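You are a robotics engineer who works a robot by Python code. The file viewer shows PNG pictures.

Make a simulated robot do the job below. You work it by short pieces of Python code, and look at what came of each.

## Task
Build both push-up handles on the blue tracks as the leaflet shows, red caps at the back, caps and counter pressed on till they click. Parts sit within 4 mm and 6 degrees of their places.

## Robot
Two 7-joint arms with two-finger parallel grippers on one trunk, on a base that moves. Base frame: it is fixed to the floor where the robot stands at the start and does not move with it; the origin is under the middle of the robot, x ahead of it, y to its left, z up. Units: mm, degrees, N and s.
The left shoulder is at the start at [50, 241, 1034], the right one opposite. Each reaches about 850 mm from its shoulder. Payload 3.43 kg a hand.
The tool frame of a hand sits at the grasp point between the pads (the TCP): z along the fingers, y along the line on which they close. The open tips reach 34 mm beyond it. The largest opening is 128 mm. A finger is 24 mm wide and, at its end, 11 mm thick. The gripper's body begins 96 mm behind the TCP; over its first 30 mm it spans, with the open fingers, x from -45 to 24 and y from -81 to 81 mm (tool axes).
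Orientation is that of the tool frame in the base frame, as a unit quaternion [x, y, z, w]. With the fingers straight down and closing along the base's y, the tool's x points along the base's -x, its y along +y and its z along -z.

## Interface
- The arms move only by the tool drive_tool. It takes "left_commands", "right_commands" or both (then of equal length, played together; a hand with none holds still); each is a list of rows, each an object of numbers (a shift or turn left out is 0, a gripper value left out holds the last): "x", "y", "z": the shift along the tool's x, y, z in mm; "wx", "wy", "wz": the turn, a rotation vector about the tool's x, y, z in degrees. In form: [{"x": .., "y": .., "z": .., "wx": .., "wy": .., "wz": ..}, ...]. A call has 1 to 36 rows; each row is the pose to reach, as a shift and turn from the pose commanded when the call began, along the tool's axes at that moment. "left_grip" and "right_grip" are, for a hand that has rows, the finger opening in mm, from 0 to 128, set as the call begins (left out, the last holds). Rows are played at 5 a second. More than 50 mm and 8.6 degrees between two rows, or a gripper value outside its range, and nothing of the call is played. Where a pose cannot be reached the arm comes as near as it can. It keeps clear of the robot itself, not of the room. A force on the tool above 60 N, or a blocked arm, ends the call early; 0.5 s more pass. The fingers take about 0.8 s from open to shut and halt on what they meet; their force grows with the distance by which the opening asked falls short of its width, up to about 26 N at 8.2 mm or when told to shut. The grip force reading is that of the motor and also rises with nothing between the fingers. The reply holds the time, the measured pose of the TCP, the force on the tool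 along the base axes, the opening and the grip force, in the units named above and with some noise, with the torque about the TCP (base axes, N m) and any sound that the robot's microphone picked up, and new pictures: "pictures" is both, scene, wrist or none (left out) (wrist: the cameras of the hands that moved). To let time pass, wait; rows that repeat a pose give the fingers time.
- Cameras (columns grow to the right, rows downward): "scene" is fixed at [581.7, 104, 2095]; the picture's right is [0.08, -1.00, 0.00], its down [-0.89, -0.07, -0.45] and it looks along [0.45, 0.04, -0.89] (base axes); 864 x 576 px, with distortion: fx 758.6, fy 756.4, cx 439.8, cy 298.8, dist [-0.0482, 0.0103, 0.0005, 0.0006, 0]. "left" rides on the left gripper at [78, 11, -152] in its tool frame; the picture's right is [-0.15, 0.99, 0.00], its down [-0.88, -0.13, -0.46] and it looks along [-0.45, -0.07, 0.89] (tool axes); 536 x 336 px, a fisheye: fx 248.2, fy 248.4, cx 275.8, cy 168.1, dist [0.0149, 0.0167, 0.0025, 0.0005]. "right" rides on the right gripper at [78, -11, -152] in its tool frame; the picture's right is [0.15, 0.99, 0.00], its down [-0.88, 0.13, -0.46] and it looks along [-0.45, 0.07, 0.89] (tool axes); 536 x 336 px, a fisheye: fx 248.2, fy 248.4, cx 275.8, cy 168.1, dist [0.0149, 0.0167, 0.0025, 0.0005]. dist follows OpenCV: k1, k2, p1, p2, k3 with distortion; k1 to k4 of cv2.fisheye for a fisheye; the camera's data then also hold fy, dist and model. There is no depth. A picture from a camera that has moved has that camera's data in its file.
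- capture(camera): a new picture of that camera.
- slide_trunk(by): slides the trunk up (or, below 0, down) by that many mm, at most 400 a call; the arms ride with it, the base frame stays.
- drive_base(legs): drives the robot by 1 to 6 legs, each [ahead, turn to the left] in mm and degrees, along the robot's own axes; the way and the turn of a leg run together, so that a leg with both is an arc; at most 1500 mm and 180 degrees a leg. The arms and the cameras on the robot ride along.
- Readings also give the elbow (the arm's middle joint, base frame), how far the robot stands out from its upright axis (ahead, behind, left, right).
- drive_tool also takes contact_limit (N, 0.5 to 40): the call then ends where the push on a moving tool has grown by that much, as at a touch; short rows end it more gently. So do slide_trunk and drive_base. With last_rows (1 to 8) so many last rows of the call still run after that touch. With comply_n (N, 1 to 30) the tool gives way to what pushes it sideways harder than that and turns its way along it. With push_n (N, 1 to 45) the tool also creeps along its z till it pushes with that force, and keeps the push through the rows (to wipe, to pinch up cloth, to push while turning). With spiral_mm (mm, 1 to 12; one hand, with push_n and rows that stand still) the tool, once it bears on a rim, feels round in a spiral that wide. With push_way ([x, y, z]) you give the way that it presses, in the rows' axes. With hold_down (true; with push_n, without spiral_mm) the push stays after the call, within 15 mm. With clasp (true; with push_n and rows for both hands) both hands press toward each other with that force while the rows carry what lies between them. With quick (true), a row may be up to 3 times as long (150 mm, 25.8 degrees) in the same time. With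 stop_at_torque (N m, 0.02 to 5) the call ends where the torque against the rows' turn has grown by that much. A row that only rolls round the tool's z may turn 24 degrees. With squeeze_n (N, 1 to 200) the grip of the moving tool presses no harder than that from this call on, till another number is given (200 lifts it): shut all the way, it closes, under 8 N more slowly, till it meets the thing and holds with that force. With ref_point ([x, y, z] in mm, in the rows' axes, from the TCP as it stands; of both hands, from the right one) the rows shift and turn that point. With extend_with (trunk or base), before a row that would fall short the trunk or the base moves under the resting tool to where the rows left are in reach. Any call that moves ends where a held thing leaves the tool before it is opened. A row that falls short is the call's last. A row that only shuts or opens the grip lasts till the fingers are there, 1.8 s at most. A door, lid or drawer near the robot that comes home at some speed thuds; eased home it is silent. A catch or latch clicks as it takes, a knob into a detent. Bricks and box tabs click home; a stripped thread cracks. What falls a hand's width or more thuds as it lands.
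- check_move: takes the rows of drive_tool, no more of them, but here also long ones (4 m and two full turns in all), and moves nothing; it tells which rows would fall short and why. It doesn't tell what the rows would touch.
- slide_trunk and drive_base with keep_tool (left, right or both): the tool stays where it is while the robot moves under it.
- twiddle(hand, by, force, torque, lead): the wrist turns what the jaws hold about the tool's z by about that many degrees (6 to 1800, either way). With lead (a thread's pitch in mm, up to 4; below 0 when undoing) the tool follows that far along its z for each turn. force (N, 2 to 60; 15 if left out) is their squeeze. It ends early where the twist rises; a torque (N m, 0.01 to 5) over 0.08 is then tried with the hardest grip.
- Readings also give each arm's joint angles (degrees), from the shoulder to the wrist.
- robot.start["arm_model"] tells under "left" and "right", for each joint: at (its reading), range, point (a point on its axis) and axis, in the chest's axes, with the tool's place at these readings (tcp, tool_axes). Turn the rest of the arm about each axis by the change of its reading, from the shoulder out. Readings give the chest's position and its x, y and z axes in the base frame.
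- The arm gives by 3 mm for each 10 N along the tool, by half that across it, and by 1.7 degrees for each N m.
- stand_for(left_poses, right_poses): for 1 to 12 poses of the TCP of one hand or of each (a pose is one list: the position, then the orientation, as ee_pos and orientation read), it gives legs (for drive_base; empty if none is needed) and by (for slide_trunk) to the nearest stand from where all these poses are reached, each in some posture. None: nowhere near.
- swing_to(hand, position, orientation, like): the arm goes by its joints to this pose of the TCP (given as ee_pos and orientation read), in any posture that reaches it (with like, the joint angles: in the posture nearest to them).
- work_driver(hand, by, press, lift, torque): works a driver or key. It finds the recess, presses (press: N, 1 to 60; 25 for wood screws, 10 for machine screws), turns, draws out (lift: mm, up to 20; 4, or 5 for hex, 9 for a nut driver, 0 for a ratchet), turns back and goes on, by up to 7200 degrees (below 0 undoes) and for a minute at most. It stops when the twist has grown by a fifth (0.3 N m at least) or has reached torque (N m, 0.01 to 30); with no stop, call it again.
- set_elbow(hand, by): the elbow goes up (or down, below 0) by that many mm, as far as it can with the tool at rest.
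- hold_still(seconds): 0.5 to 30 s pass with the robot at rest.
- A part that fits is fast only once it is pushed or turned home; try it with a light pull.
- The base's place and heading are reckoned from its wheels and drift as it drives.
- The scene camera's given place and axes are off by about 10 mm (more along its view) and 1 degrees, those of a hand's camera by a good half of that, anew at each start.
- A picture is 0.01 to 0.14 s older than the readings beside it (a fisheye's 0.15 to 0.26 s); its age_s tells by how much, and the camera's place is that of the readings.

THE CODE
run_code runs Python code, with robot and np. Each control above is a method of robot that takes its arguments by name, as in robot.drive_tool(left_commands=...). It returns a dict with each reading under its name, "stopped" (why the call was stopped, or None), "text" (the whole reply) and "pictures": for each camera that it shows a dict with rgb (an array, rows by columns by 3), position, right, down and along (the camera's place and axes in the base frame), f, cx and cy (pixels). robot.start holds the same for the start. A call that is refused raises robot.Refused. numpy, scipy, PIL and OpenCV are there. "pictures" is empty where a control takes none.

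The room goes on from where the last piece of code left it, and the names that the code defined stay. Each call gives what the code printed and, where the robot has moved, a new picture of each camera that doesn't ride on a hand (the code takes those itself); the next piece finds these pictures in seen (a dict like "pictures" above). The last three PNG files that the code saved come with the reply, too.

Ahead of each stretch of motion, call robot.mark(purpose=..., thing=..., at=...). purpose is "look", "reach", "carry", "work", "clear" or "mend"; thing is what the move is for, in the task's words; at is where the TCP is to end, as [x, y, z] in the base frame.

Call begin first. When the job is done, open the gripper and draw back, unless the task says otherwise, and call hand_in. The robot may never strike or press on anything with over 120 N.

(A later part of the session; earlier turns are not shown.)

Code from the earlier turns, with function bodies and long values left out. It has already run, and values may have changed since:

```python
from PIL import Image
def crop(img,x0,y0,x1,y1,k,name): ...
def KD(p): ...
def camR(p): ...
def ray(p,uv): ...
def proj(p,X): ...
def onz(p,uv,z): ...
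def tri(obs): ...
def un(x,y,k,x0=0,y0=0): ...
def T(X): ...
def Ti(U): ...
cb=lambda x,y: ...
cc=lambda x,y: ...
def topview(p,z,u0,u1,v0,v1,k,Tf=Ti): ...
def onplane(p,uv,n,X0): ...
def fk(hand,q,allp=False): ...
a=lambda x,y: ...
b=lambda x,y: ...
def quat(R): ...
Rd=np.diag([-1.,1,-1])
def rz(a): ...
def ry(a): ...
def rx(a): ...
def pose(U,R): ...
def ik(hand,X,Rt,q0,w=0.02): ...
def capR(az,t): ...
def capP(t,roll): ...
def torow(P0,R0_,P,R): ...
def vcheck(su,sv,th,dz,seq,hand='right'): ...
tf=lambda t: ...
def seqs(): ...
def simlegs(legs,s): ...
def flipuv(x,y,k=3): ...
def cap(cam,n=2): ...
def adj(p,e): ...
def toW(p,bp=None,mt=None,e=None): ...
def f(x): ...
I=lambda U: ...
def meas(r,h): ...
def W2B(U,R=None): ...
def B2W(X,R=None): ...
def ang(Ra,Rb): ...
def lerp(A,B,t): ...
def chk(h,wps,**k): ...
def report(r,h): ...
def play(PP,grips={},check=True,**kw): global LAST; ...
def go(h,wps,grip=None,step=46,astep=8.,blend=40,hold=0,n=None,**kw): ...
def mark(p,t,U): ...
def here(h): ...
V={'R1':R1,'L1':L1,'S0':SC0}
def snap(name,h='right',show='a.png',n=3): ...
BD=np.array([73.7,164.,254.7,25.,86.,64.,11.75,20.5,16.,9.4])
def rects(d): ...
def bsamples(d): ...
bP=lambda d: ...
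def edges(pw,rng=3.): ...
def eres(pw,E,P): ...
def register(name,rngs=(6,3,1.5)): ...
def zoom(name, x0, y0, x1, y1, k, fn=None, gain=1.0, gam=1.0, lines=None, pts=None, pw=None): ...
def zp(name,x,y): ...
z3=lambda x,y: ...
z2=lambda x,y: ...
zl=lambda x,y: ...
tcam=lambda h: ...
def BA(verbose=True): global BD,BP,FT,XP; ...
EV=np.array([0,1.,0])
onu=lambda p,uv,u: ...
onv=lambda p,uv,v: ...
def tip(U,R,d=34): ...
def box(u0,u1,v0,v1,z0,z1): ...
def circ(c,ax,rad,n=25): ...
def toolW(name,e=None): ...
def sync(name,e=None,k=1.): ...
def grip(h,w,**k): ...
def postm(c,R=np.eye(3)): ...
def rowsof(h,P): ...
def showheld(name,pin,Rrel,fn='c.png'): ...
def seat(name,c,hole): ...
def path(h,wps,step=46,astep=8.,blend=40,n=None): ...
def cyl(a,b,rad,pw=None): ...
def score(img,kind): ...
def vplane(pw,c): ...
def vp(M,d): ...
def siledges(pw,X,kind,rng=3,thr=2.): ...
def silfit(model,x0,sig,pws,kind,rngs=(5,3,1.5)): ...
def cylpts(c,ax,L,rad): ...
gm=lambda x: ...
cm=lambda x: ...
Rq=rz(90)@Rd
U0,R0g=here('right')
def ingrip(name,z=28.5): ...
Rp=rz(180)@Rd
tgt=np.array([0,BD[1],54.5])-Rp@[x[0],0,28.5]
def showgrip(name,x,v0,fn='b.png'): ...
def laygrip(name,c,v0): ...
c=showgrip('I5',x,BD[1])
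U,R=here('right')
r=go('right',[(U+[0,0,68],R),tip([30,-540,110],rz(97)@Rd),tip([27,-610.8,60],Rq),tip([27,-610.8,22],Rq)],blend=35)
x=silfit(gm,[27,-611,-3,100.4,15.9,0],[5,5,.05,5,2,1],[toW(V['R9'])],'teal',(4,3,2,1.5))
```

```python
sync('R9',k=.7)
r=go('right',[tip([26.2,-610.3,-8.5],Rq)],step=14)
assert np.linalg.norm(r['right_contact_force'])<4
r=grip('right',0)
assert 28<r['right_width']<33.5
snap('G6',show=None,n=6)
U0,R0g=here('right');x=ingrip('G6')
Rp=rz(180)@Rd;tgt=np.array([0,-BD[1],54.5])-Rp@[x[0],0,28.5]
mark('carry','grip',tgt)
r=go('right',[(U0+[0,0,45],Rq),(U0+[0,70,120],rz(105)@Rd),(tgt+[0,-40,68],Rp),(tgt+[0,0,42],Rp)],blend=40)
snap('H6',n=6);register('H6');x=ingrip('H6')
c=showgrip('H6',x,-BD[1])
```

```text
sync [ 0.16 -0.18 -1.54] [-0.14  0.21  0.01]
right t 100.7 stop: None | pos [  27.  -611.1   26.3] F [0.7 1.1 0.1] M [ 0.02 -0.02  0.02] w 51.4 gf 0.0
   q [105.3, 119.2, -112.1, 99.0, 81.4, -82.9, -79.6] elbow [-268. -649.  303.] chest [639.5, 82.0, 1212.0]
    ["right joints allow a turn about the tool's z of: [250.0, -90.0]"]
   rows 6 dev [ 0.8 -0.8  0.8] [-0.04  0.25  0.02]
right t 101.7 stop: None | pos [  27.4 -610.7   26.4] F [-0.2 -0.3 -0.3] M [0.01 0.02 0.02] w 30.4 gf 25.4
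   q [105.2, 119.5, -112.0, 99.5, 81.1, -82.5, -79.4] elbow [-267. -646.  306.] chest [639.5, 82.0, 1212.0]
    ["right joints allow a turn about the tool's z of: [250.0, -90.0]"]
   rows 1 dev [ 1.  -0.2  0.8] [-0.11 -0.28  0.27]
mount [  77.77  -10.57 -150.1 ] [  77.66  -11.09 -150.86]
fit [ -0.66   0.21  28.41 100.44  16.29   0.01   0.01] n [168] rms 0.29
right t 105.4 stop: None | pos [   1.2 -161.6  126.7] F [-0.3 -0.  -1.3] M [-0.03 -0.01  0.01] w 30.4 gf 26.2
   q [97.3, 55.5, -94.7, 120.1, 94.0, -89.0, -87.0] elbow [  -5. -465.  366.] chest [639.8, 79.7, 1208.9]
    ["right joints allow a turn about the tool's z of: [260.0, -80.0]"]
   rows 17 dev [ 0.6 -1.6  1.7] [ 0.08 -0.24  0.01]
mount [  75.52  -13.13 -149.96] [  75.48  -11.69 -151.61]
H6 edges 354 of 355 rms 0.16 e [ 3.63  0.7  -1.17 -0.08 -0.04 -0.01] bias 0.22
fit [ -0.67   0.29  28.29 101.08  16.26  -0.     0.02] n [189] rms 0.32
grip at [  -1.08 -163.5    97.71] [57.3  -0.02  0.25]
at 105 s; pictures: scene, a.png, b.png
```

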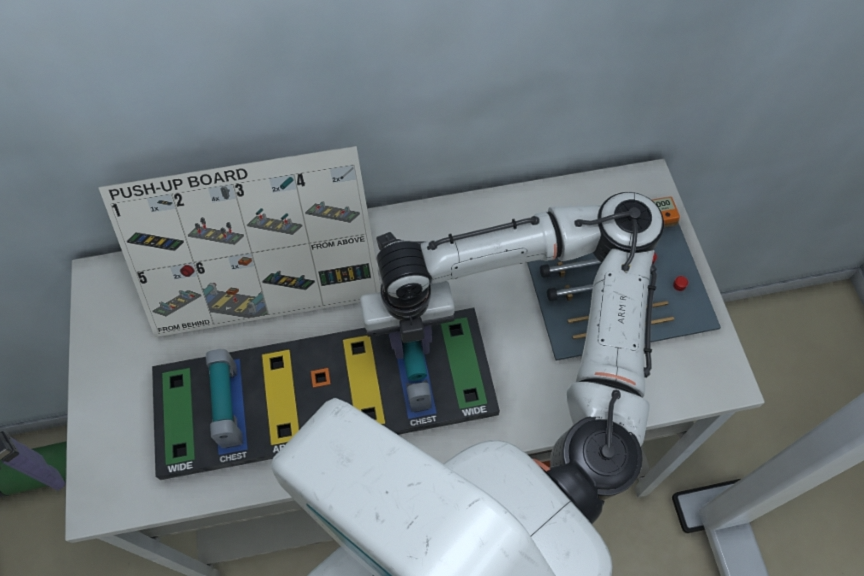

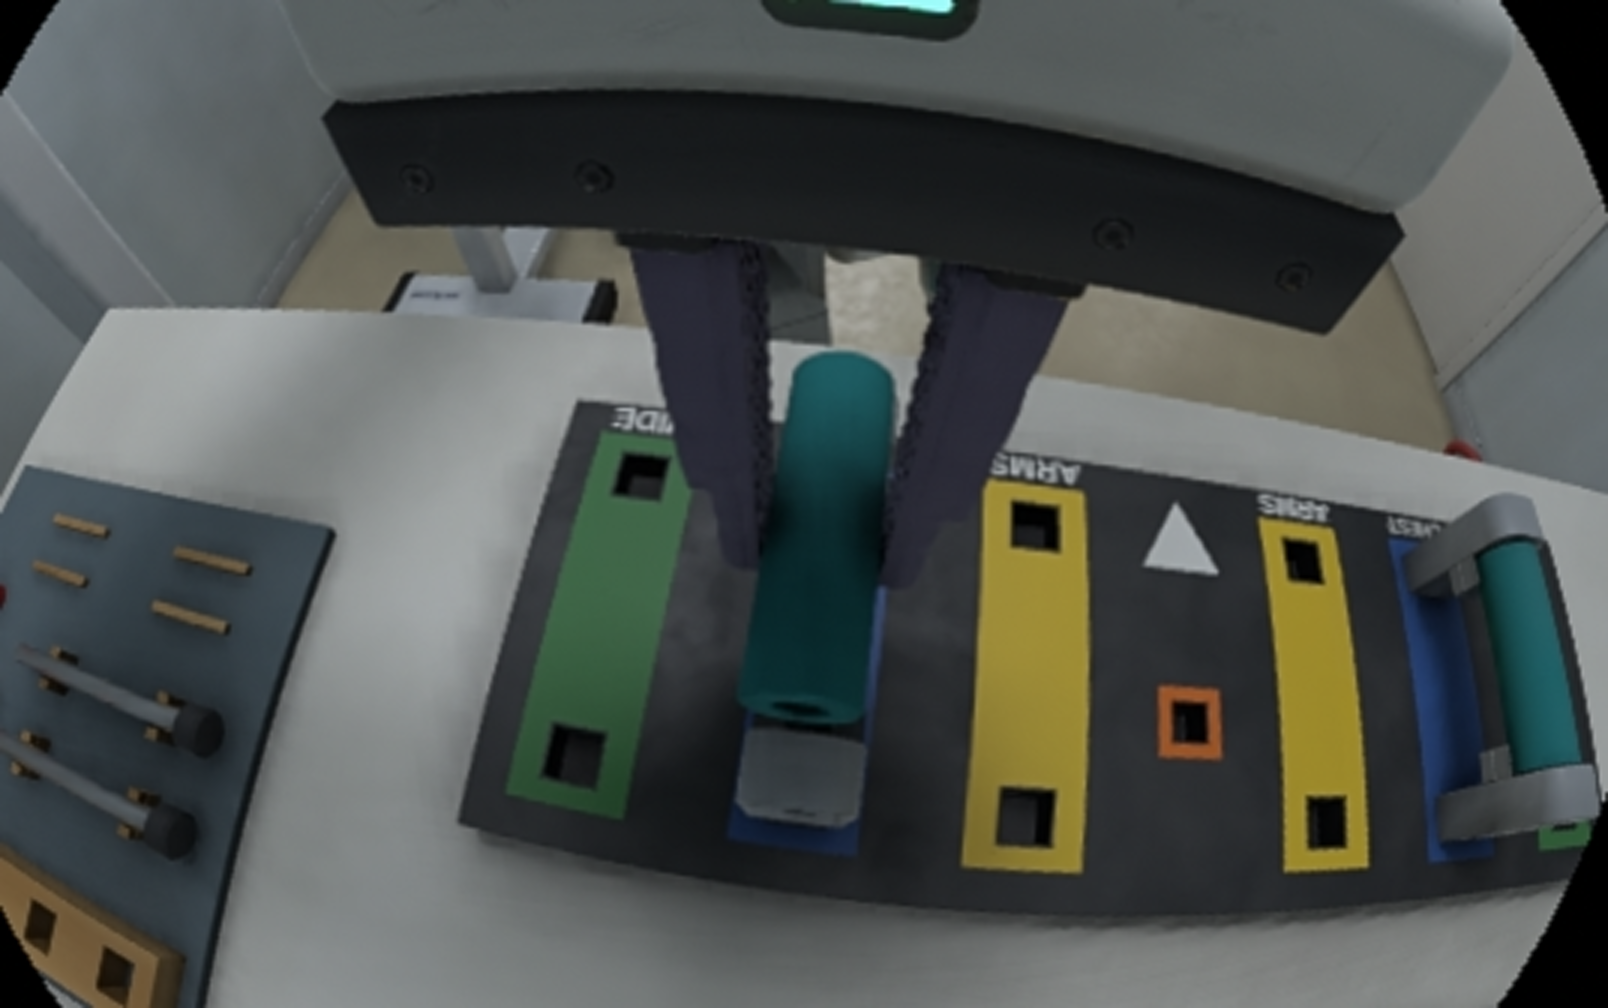

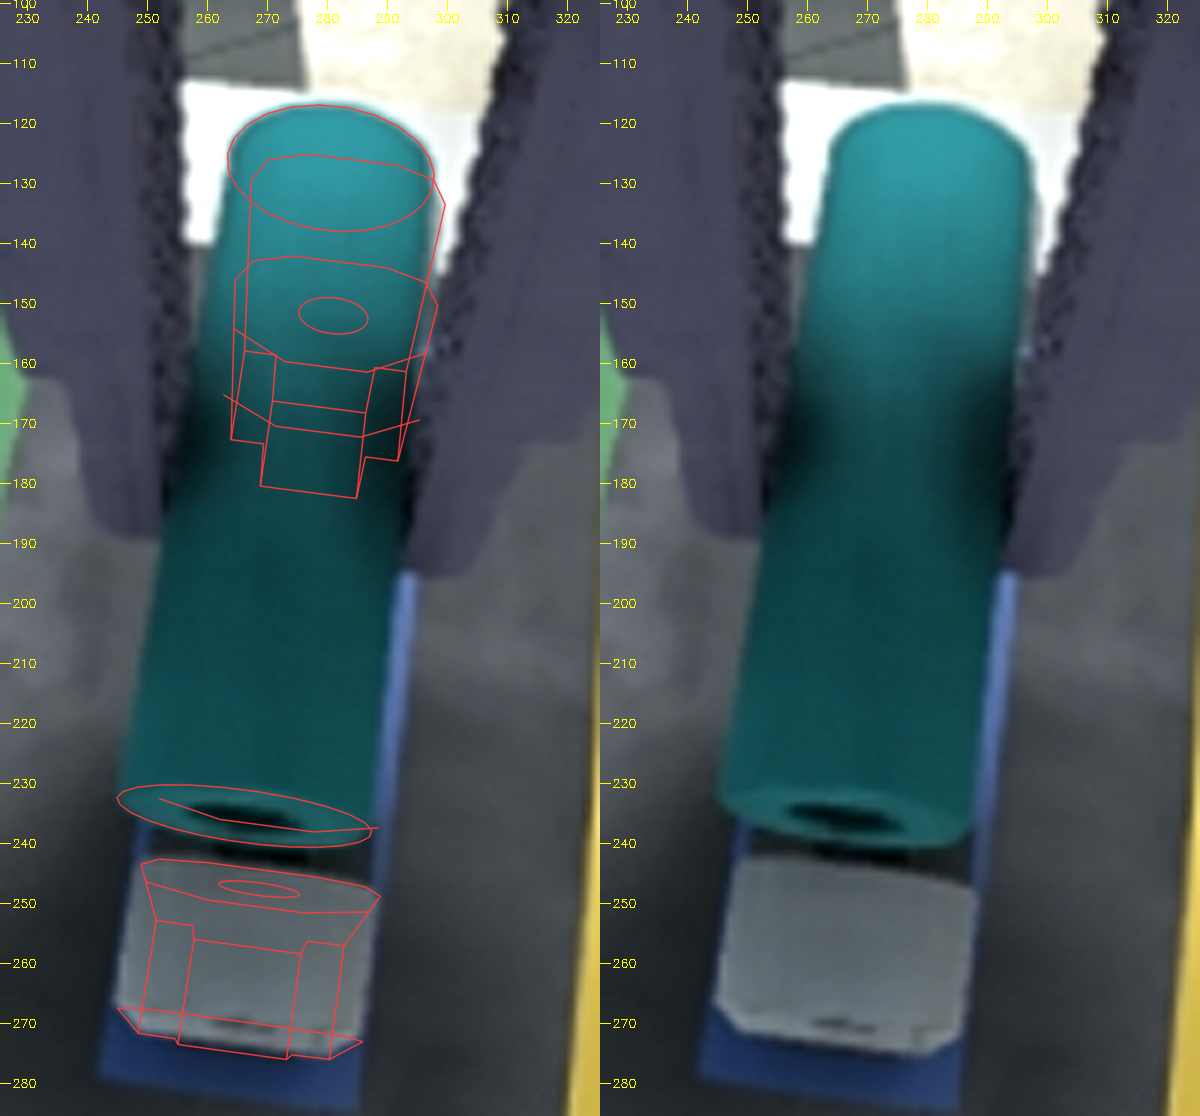

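```python
xg=x.copy()
ok=laygrip('H6',c+[.5,.8,0],-BD[1])
snap('I6',n=6);register('I6');c=showgrip('I6',xg,-BD[1])
```

```text
sync [-1.31 -2.95  0.66] [ 0.12 -0.22 -0.03]
right t 108.7 stop: stopped in row 13 (right hand): the force on the tool changed by as much as was asked; the commanded pose now lies on the row's line, as far along as the tool got | pos [   3.1 -157.6   84. ] F [-0.7 -0.2 -0.2] M [0.03 0.06 0.  ] w 30.4 gf 25.8
   q [91.9, 54.7, -97.1, 119.3, 88.1, -84.5, -86.8] elbow [  -1. -459.  348.] chest [639.7, 79.6, 1208.9]
    ["right joints allow a turn about the tool's z of: [260.0, -80.0]", "stopped in row 13 (right hand): the force on the tool changed by as much as was asked; the commanded pose now lies on the row's line, as far along as the tool got"]
   rows 15 dev [3.  3.  9.2] [-0.06  0.03  0.03]
went 41.91932428719679 of 43.70894825660915
mount [  75.59  -10.69 -150.26] [  75.48  -10.66 -150.21]
I6 edges 343 of 347 rms 0.17 e [ 0.02 -0.39  0.82  0.05 -0.11 -0.12] bias 0.23
grip at [   0.31 -158.02   53.05] [57.3  -0.03  0.24]
at 109 s; pictures: scene, a.png, b.png
```

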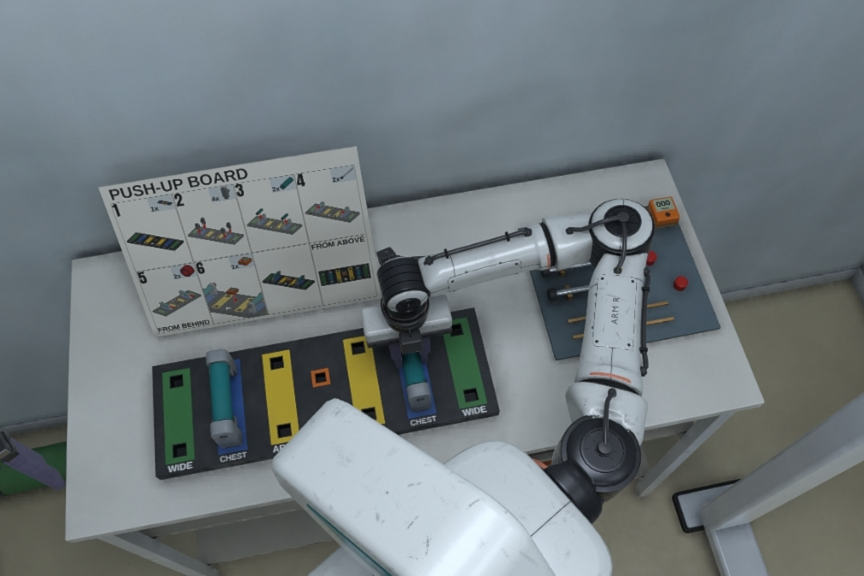

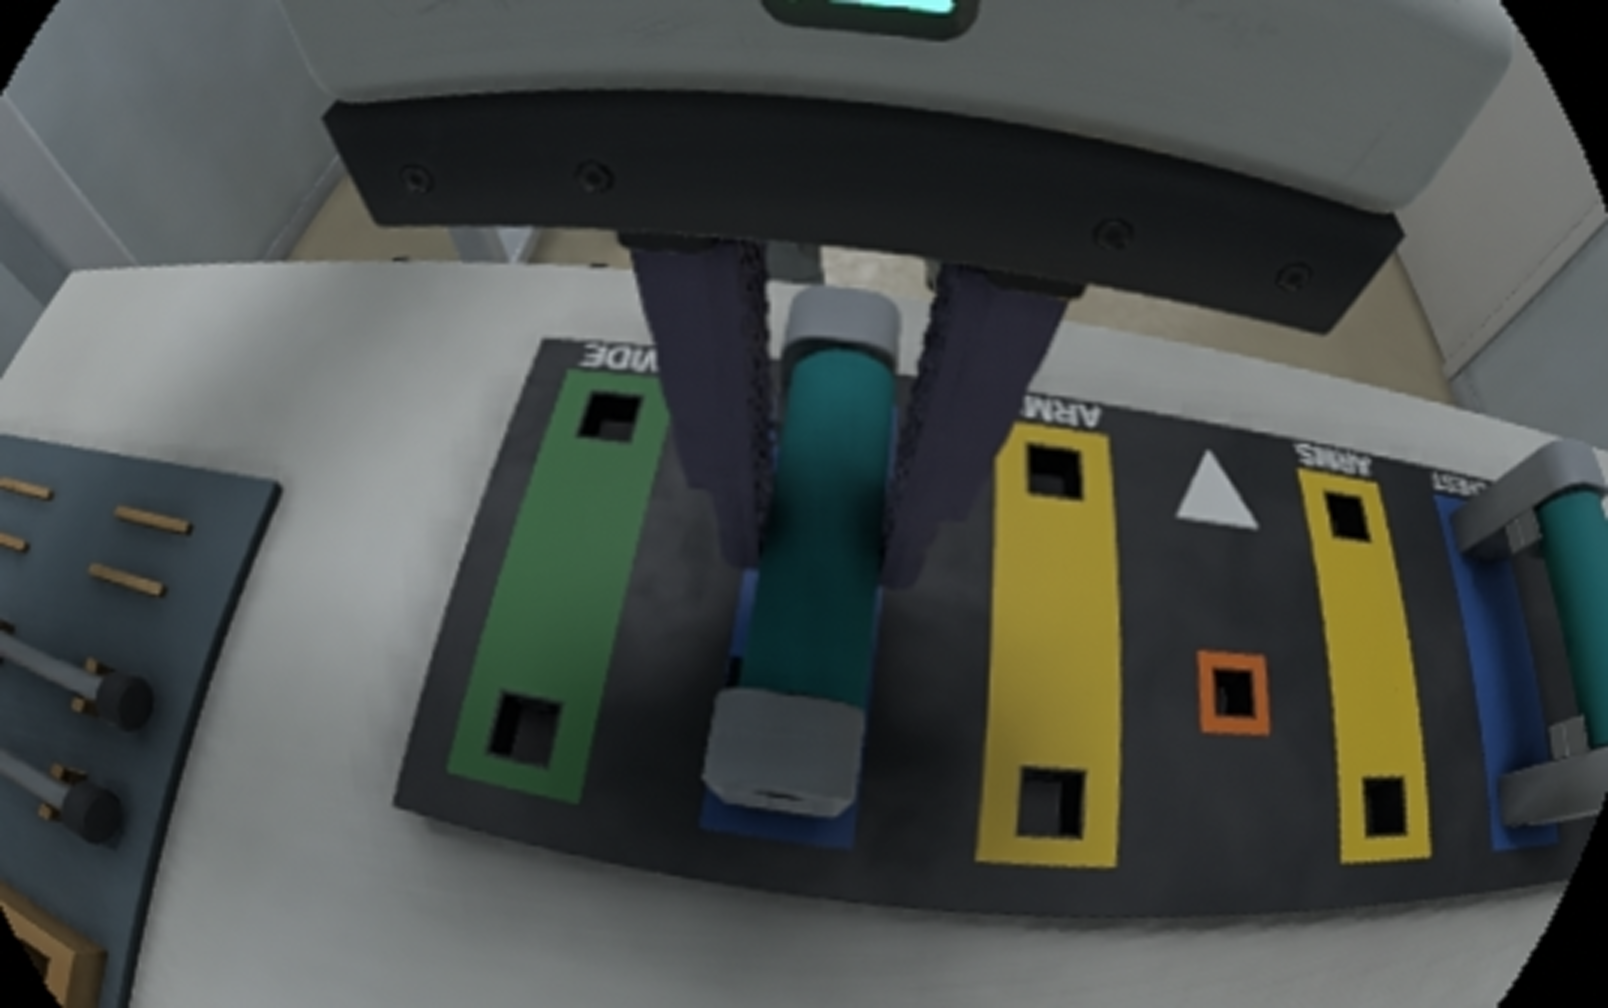

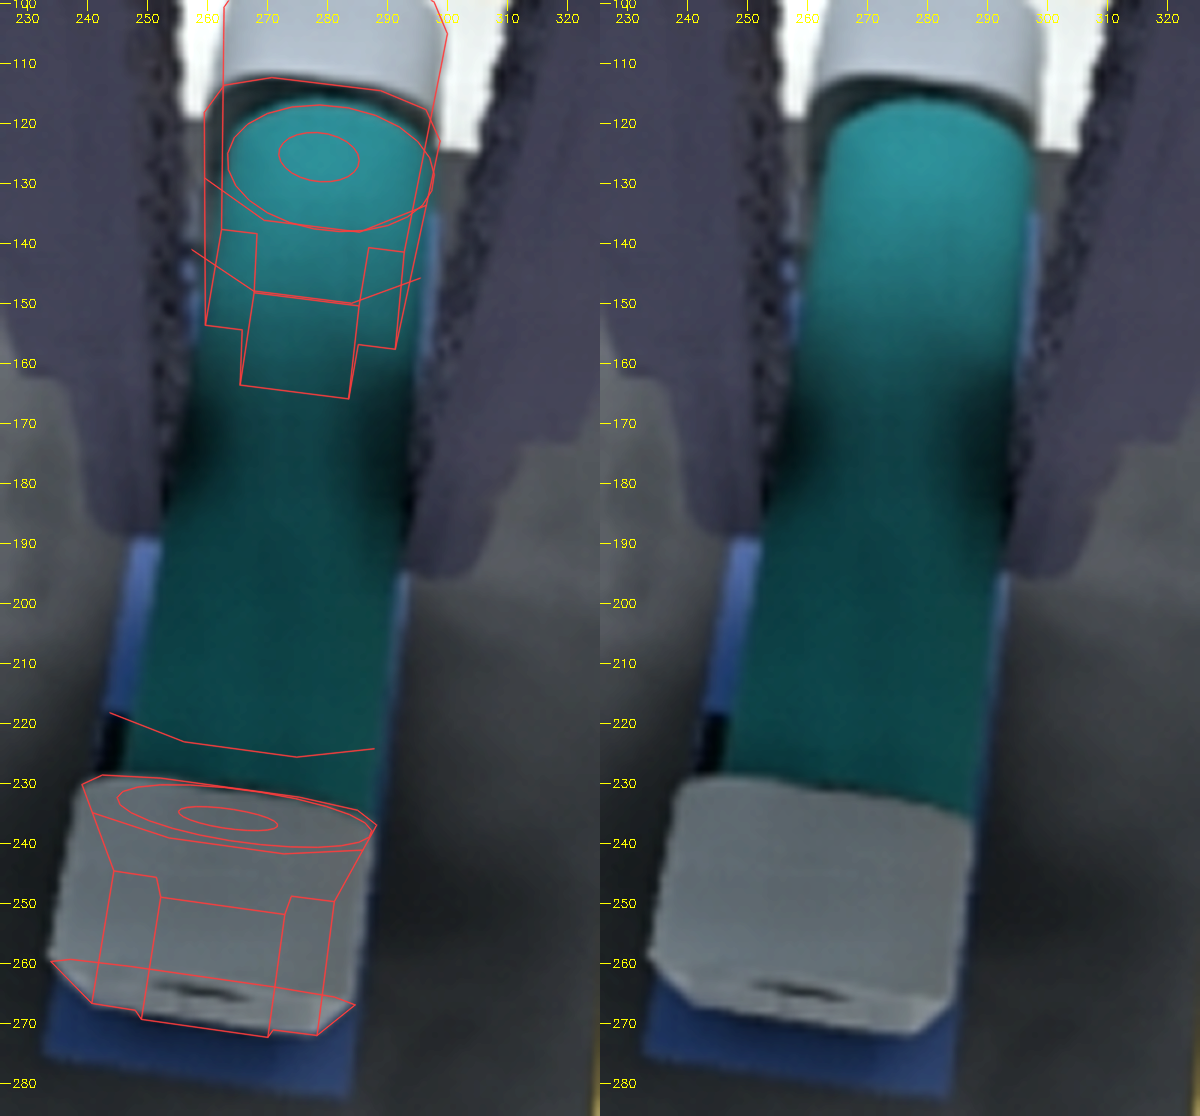

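```python
for k in ('H6','R2','R6'): V[k]['lag']=True
W_={k:toW(V[k],e=V[k].get('efree') if k[0] in 'HI' else None) for k in V}
print('tipA',tri([(W_['R8'],flipuv(1020,993)),(W_['R9'],flipuv(1042,562)),(W_['G4'],flipuv(1158,727)),(W_['G3'],flipuv(457,625)),(W_['G2'],flipuv(1128,467)),(W_['S0'],cb(841,650))]))
print('tipB',tri([(W_['R8'],flipuv(1177,993)),(W_['R9'],flipuv(1180,578)),(W_['G4'],flipuv(1025,717)),(W_['G3'],flipuv(584,650)),(W_['G2'],flipuv(1019,451)),(W_['S0'],cb(793,514)),(W_['R3'],flipuv(1131,940))]))
print('bore LB',tri([(W_['H2'],flipuv(1157,627)),(W_['I2'],flipuv(1206,574))]),onu(W_['H2'],flipuv(1157,627),51.5),onu(W_['I2'],flipuv(1206,574),51.5),onv(W_['I2'],flipuv(1206,574),160),onu(W_['H4'],flipuv(1153,617),51.5))
def rodm(tipp,ax,L=164,hl=15):
    tipp=np.array(tipp,float);ax=np.array(ax,float)
    return [circ(tipp,ax,3.5),circ(tipp-4*ax,ax,5),circ(tipp-80*ax,ax,5),circ(tipp-L*ax,ax,5),circ(tipp-L*ax,ax,12),circ(tipp-(L+hl)*ax,ax,12)]
RM=rodm([98.5,-601,3],-EV)+rodm([148.5,-601,3],-EV)
zoom('R8',960,420,1260,1008,6,'a.png',gain=1.5,lines=RM)
zoom('G2',940,420,1240,920,7,'b.png',gain=1.5,lines=RM)
zoom('R3',660,850,1260,1008,8,'c.png',gain=1.5,lines=RM);
```

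```text
tipA (array([  98.06, -600.59,    0.32]), [0.42, 0.77, 0.38, 0.89, 0.38, 0.72])
tipB (array([ 147.96, -601.06,    0.36]), [0.2, 1.19, 0.7, 1.44, 0.21, 0.94, 1.34])
bore LB (array([ 52.03, 158.51,  56.77]), [0.11, 0.12]) [ 51.5  157.77  57.87] [ 51.5  158.1   57.44] [ 53.28 160.    54.81] [  51.5  -160.83   55.79]
at 109 s; pictures: a.png, b.png, c.png
```

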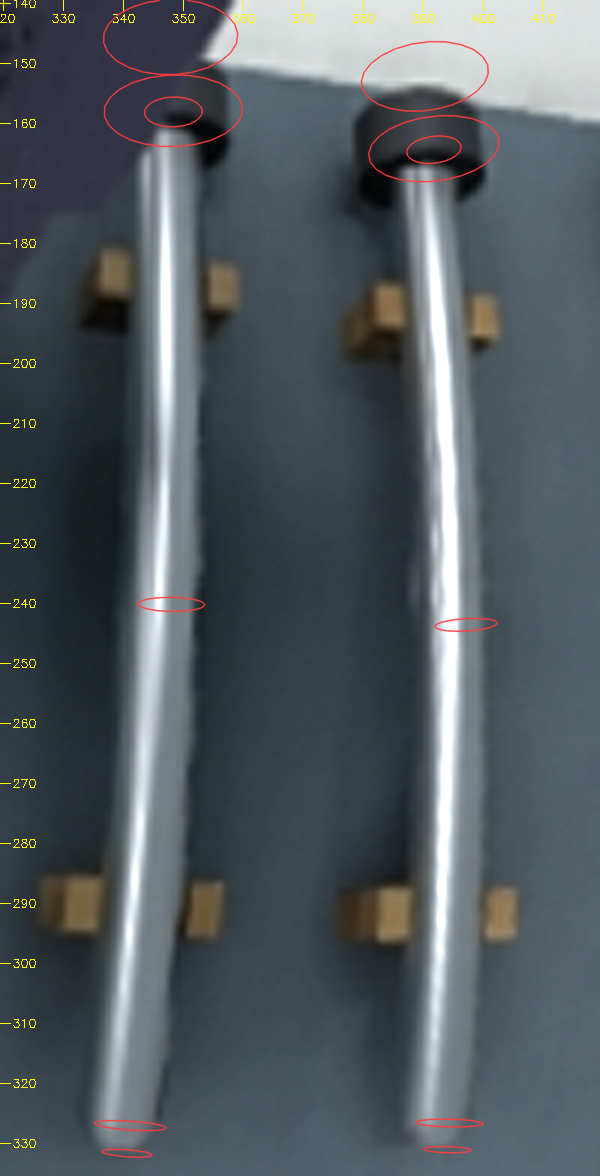

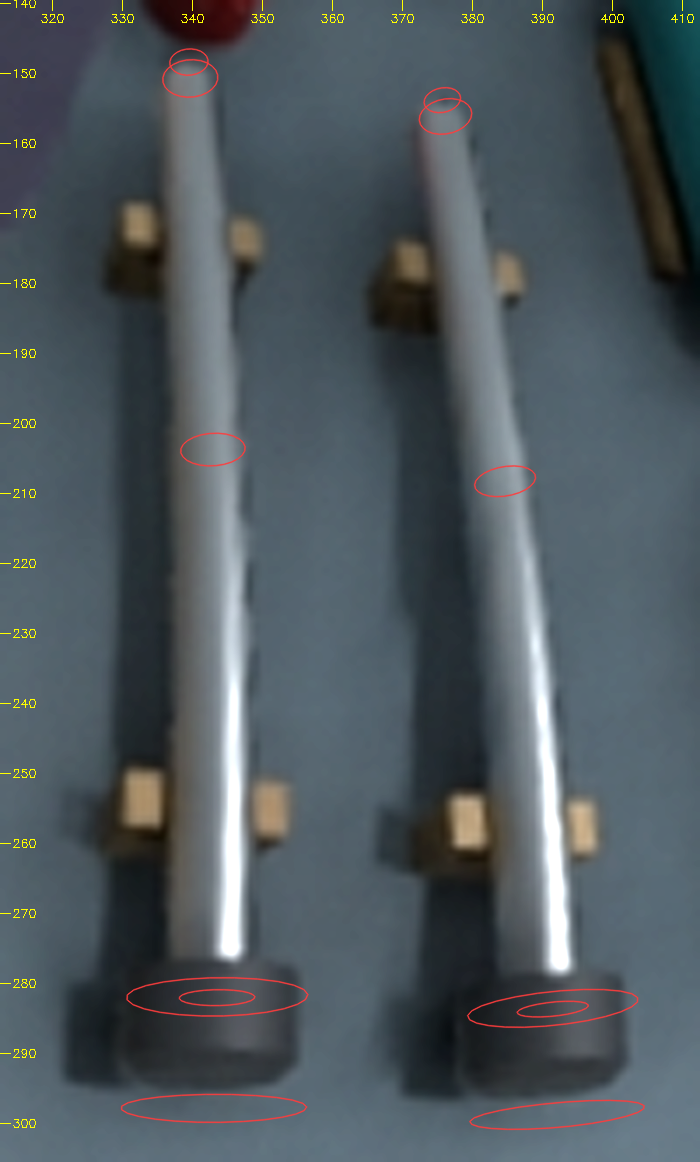

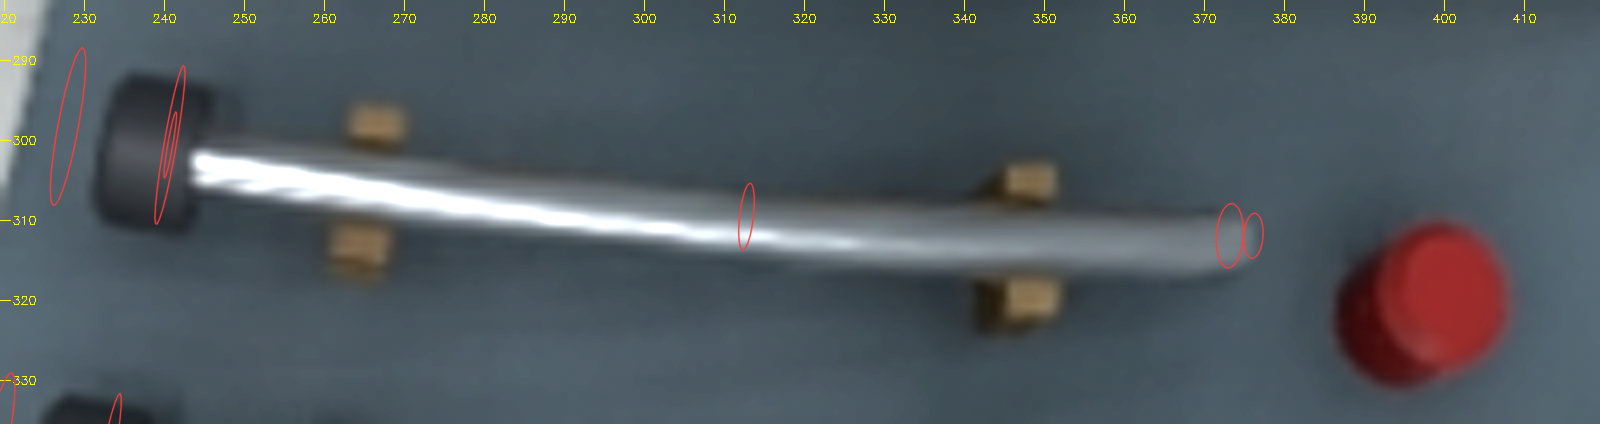

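```python
def rodm(tipp,ax,L=159.5,hl=13.5):
    tipp=np.array(tipp,float);ax=np.array(ax,float)
    return [circ(tipp,ax,3.),circ(tipp-4*ax,ax,5),circ(tipp-80*ax,ax,5),circ(tipp-L*ax,ax,5),circ(tipp-L*ax,ax,12),circ(tipp-(L+hl-1.5)*ax,ax,12),circ(tipp-(L+hl)*ax,ax,10)]
RM=rodm([98,-600.5,-.5],-EV)+rodm([148,-600.5,-.5],-EV)
A=zoom('R8',960,420,1260,1008,6,gain=1.5,lines=RM);B=zoom('G2',940,420,1240,1008,6,gain=1.5,lines=RM);Image.fromarray(np.hstack([A,B])).save('a.png')
A=zoom('I2',1110,480,1320,720,10,gain=1.7,lines=postm([BD[5],160,54.5]),pw=W_['I2'])
B=zoom('I4',1110,480,1320,720,10,gain=1.7,lines=postm([BD[5],-160,54.5]),pw=W_['I4']);Image.fromarray(np.hstack([A,B])).save('b.png')
```

```text
at 109 s; pictures: a.png, b.png
```

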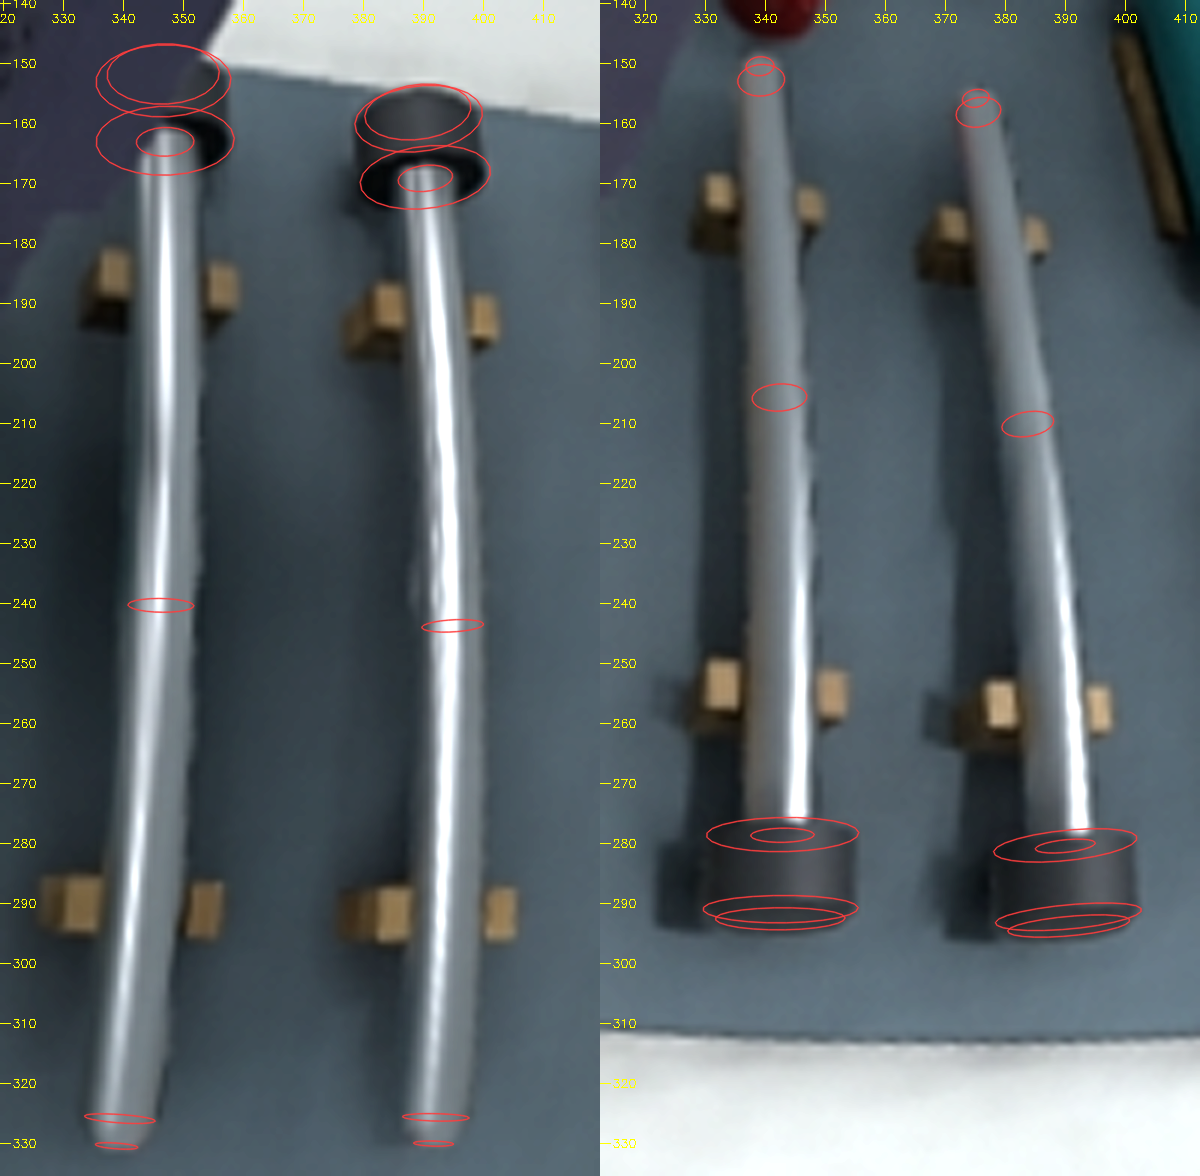

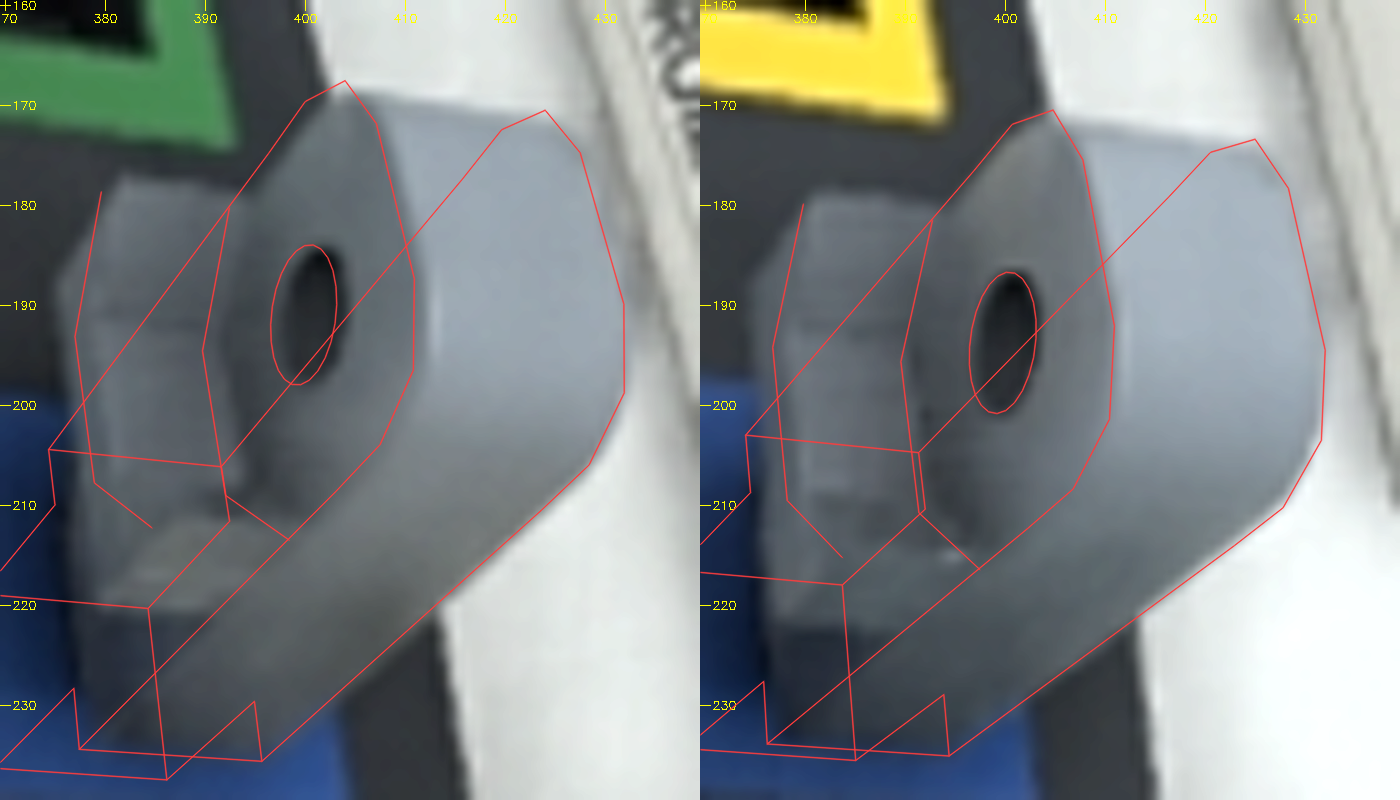

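```python
U,R=here('right')
mark('clear','grip',U+[0,0,60])
grip('right',46)
Rr=rz(90)@tf(10)
mark('reach','rod',tip([98,-488,-.7],Rr,25)[0])
r=go('right',[(U+[0,0,62],R),tip([95,-470,95],rz(98)@tf(9),25),tip([98,-492,30],Rr,25)],blend=35)
snap('R10',n=6)
print(toolW('R10')[0],here('right')[0])
zoom('R10',680,380,1060,1008,6,'b.png',gain=1.5,lines=RM);
```

```text
right t 109.2 stop: None | pos [   3.1 -157.5   84. ] F [-0.4  0.3 -1. ] M [-0.01  0.01  0.01] w 45.7 gf 0.1
   q [91.9, 54.7, -97.1, 119.3, 88.1, -84.5, -86.8] elbow [  -1. -459.  348.] chest [639.8, 79.6, 1208.9]
    ["right joints allow a turn about the tool's z of: [260.0, -80.0]"]
   rows 1 dev [-0.1  0.1 -0.1] [0.02 0.11 0.  ]
right t 113.0 stop: None | pos [  95.7 -497.3   52.3] F [0.2 0.2 0.1] M [0.02 0.03 0.01] w 45.7 gf 0.1
   q [91.2, 102.4, -101.3, 95.8, 98.4, -76.4, -69.9] elbow [-185. -632.  338.] chest [639.7, 79.6, 1208.9]
    ["right joints allow a turn about the tool's z of: [240.0, -100.0]"]
   rows 16 dev [-2.3 -0.9 -2.3] [ 0.15  0.31 -0.04]
mount [  76.57  -11.19 -152.54] [  77.72  -10.11 -150.96]
[  95.58 -496.44   52.84] [  97.24 -496.65   53.85]
at 113 s; pictures: scene, a.png, b.png
```

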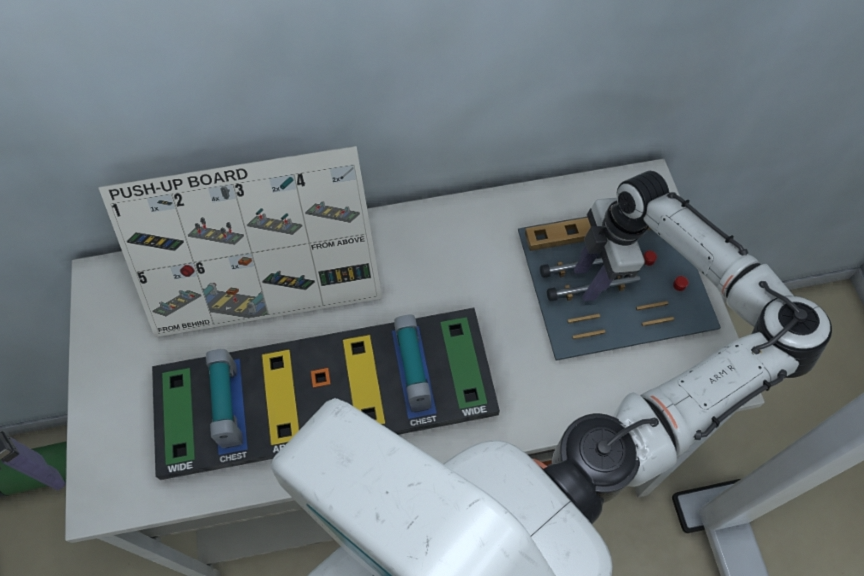

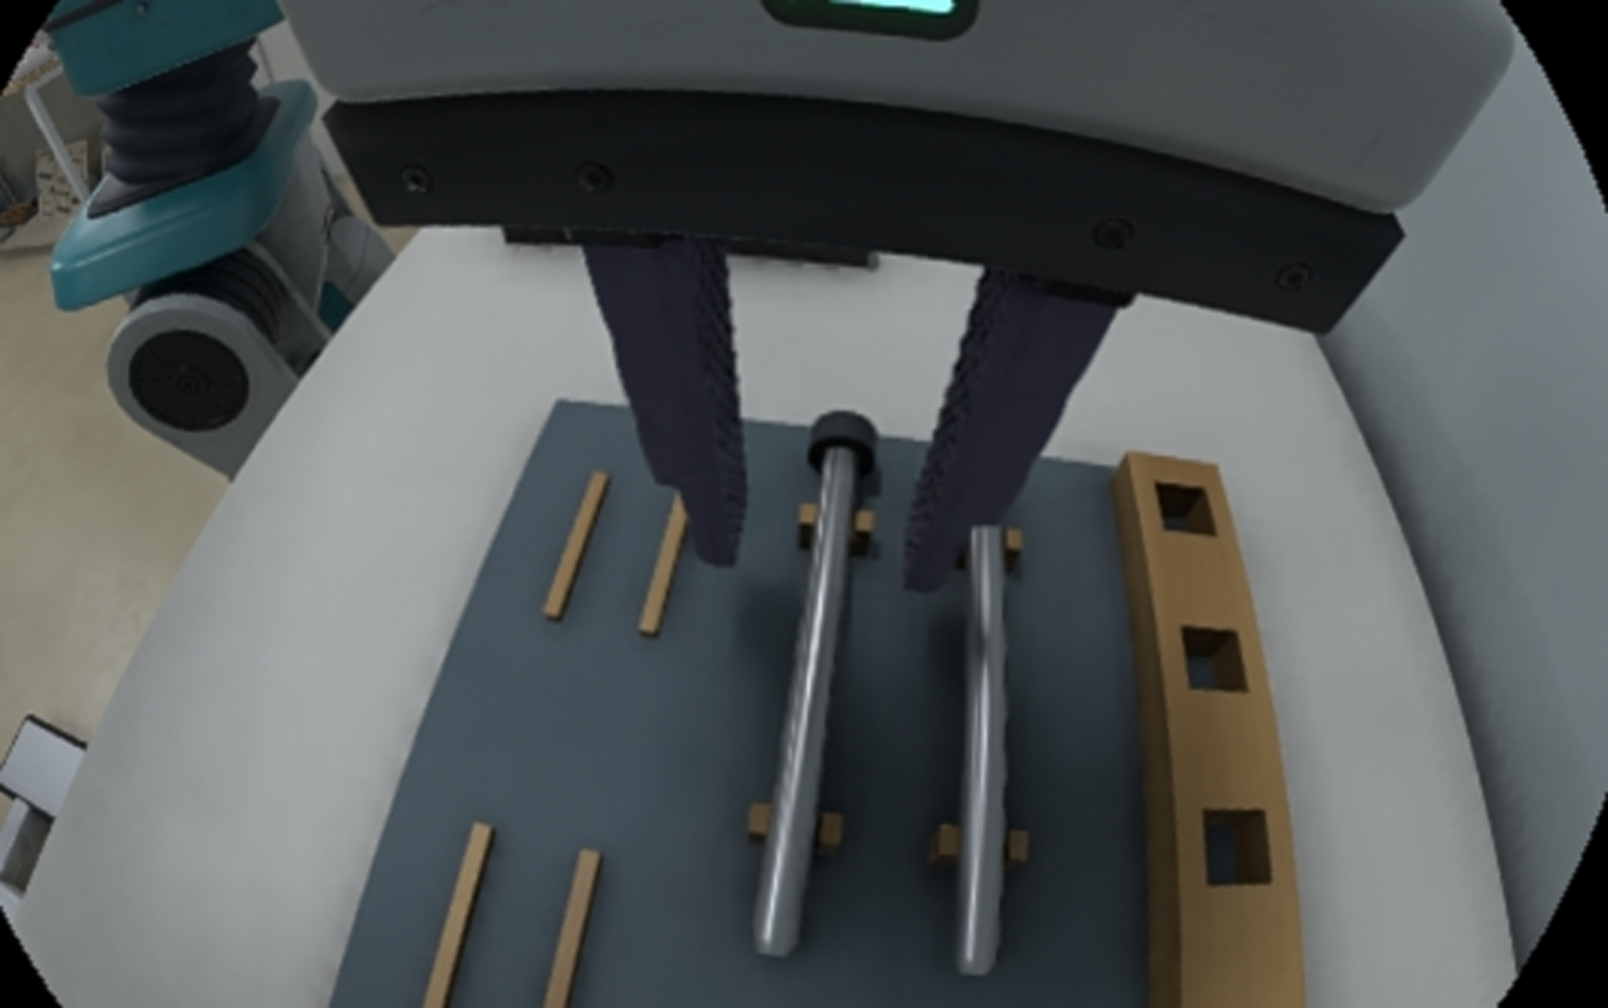

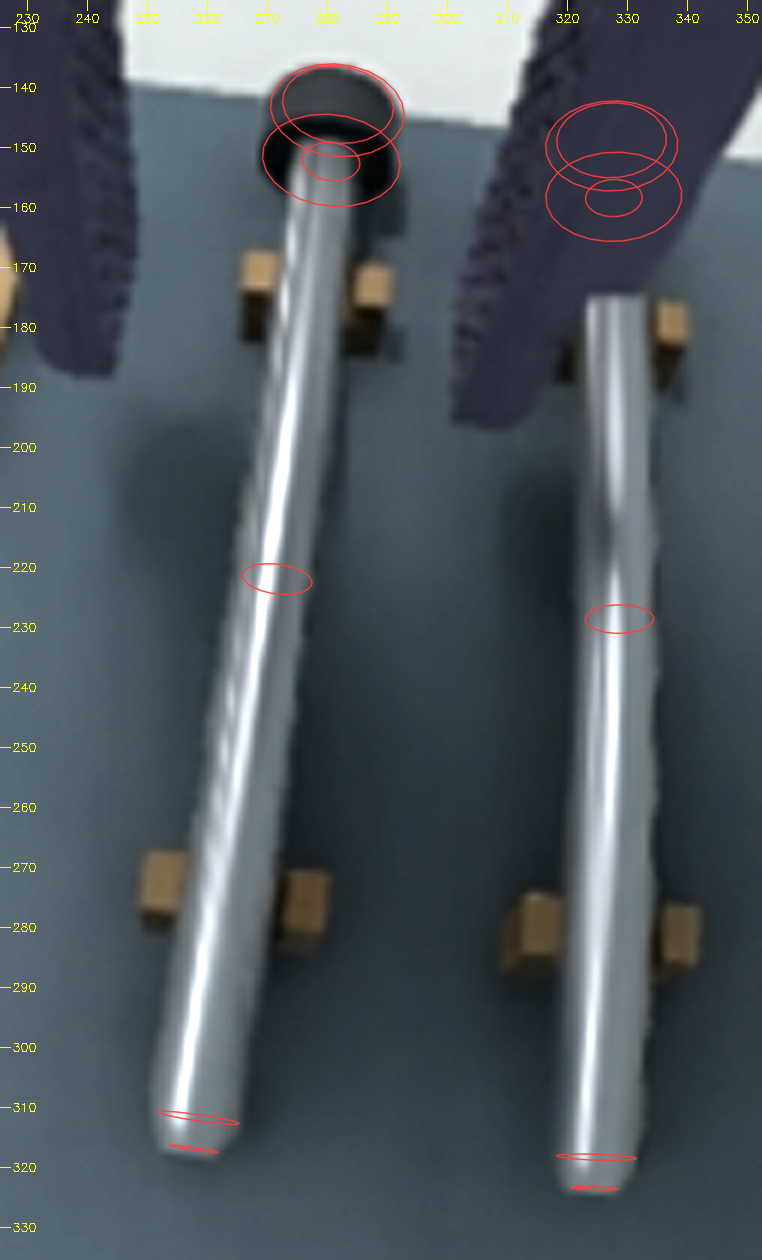

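```python
sync('R10',k=.6)
r=go('right',[tip([97.5,-488,-.7],Rr,25)],step=16,grip=30)
assert np.linalg.norm(r['right_contact_force'])<4
r=grip('right',0)
snap('G7',n=8)
print(toolW('G7')[0],here('right')[0])
zoom('G7',680,330,1060,1008,6,'b.png',gain=1.5,lines=RM);
```

```text
sync [-1.66  0.21 -1.02] [-0.01  0.07  0.12]
right t 114.3 stop: None | pos [  97.9 -493.7   23.7] F [-0.3  0.2  0.6] M [ 0.03 -0.02  0.01] w 29.8 gf 0.1
   q [88.7, 100.7, -104.8, 94.9, 98.8, -70.5, -70.2] elbow [-177. -628.  338.] chest [639.8, 79.6, 1208.9]
    ["right joints allow a turn about the tool's z of: [240.0, -100.0]"]
   rows 5 dev [ 0.4 -1.3 -0.2] [ 0.15  0.31 -0.04]
right t 115.1 stop: None | pos [  99.9 -492.3   24.1] F [ 1.7 -0.3 -0.6] M [-0.01 -0.05  0.03] w 10.8 gf 26.2
   q [88.7, 100.7, -104.8, 94.9, 98.8, -70.4, -70.1] elbow [-177. -628.  338.] chest [639.9, 79.6, 1208.9]
    ["right joints allow a turn about the tool's z of: [240.0, -100.0]"]
   rows 1 dev [2.3 0.3 0.2] [ 0.09  0.09 -0.05]
mount [  77.06   -7.99 -150.71] [  77.     -9.96 -150.75]
[  96.54 -491.6    22.81] [  98.05 -492.55   23.93]
at 115 s; pictures: scene, a.png, b.png
```

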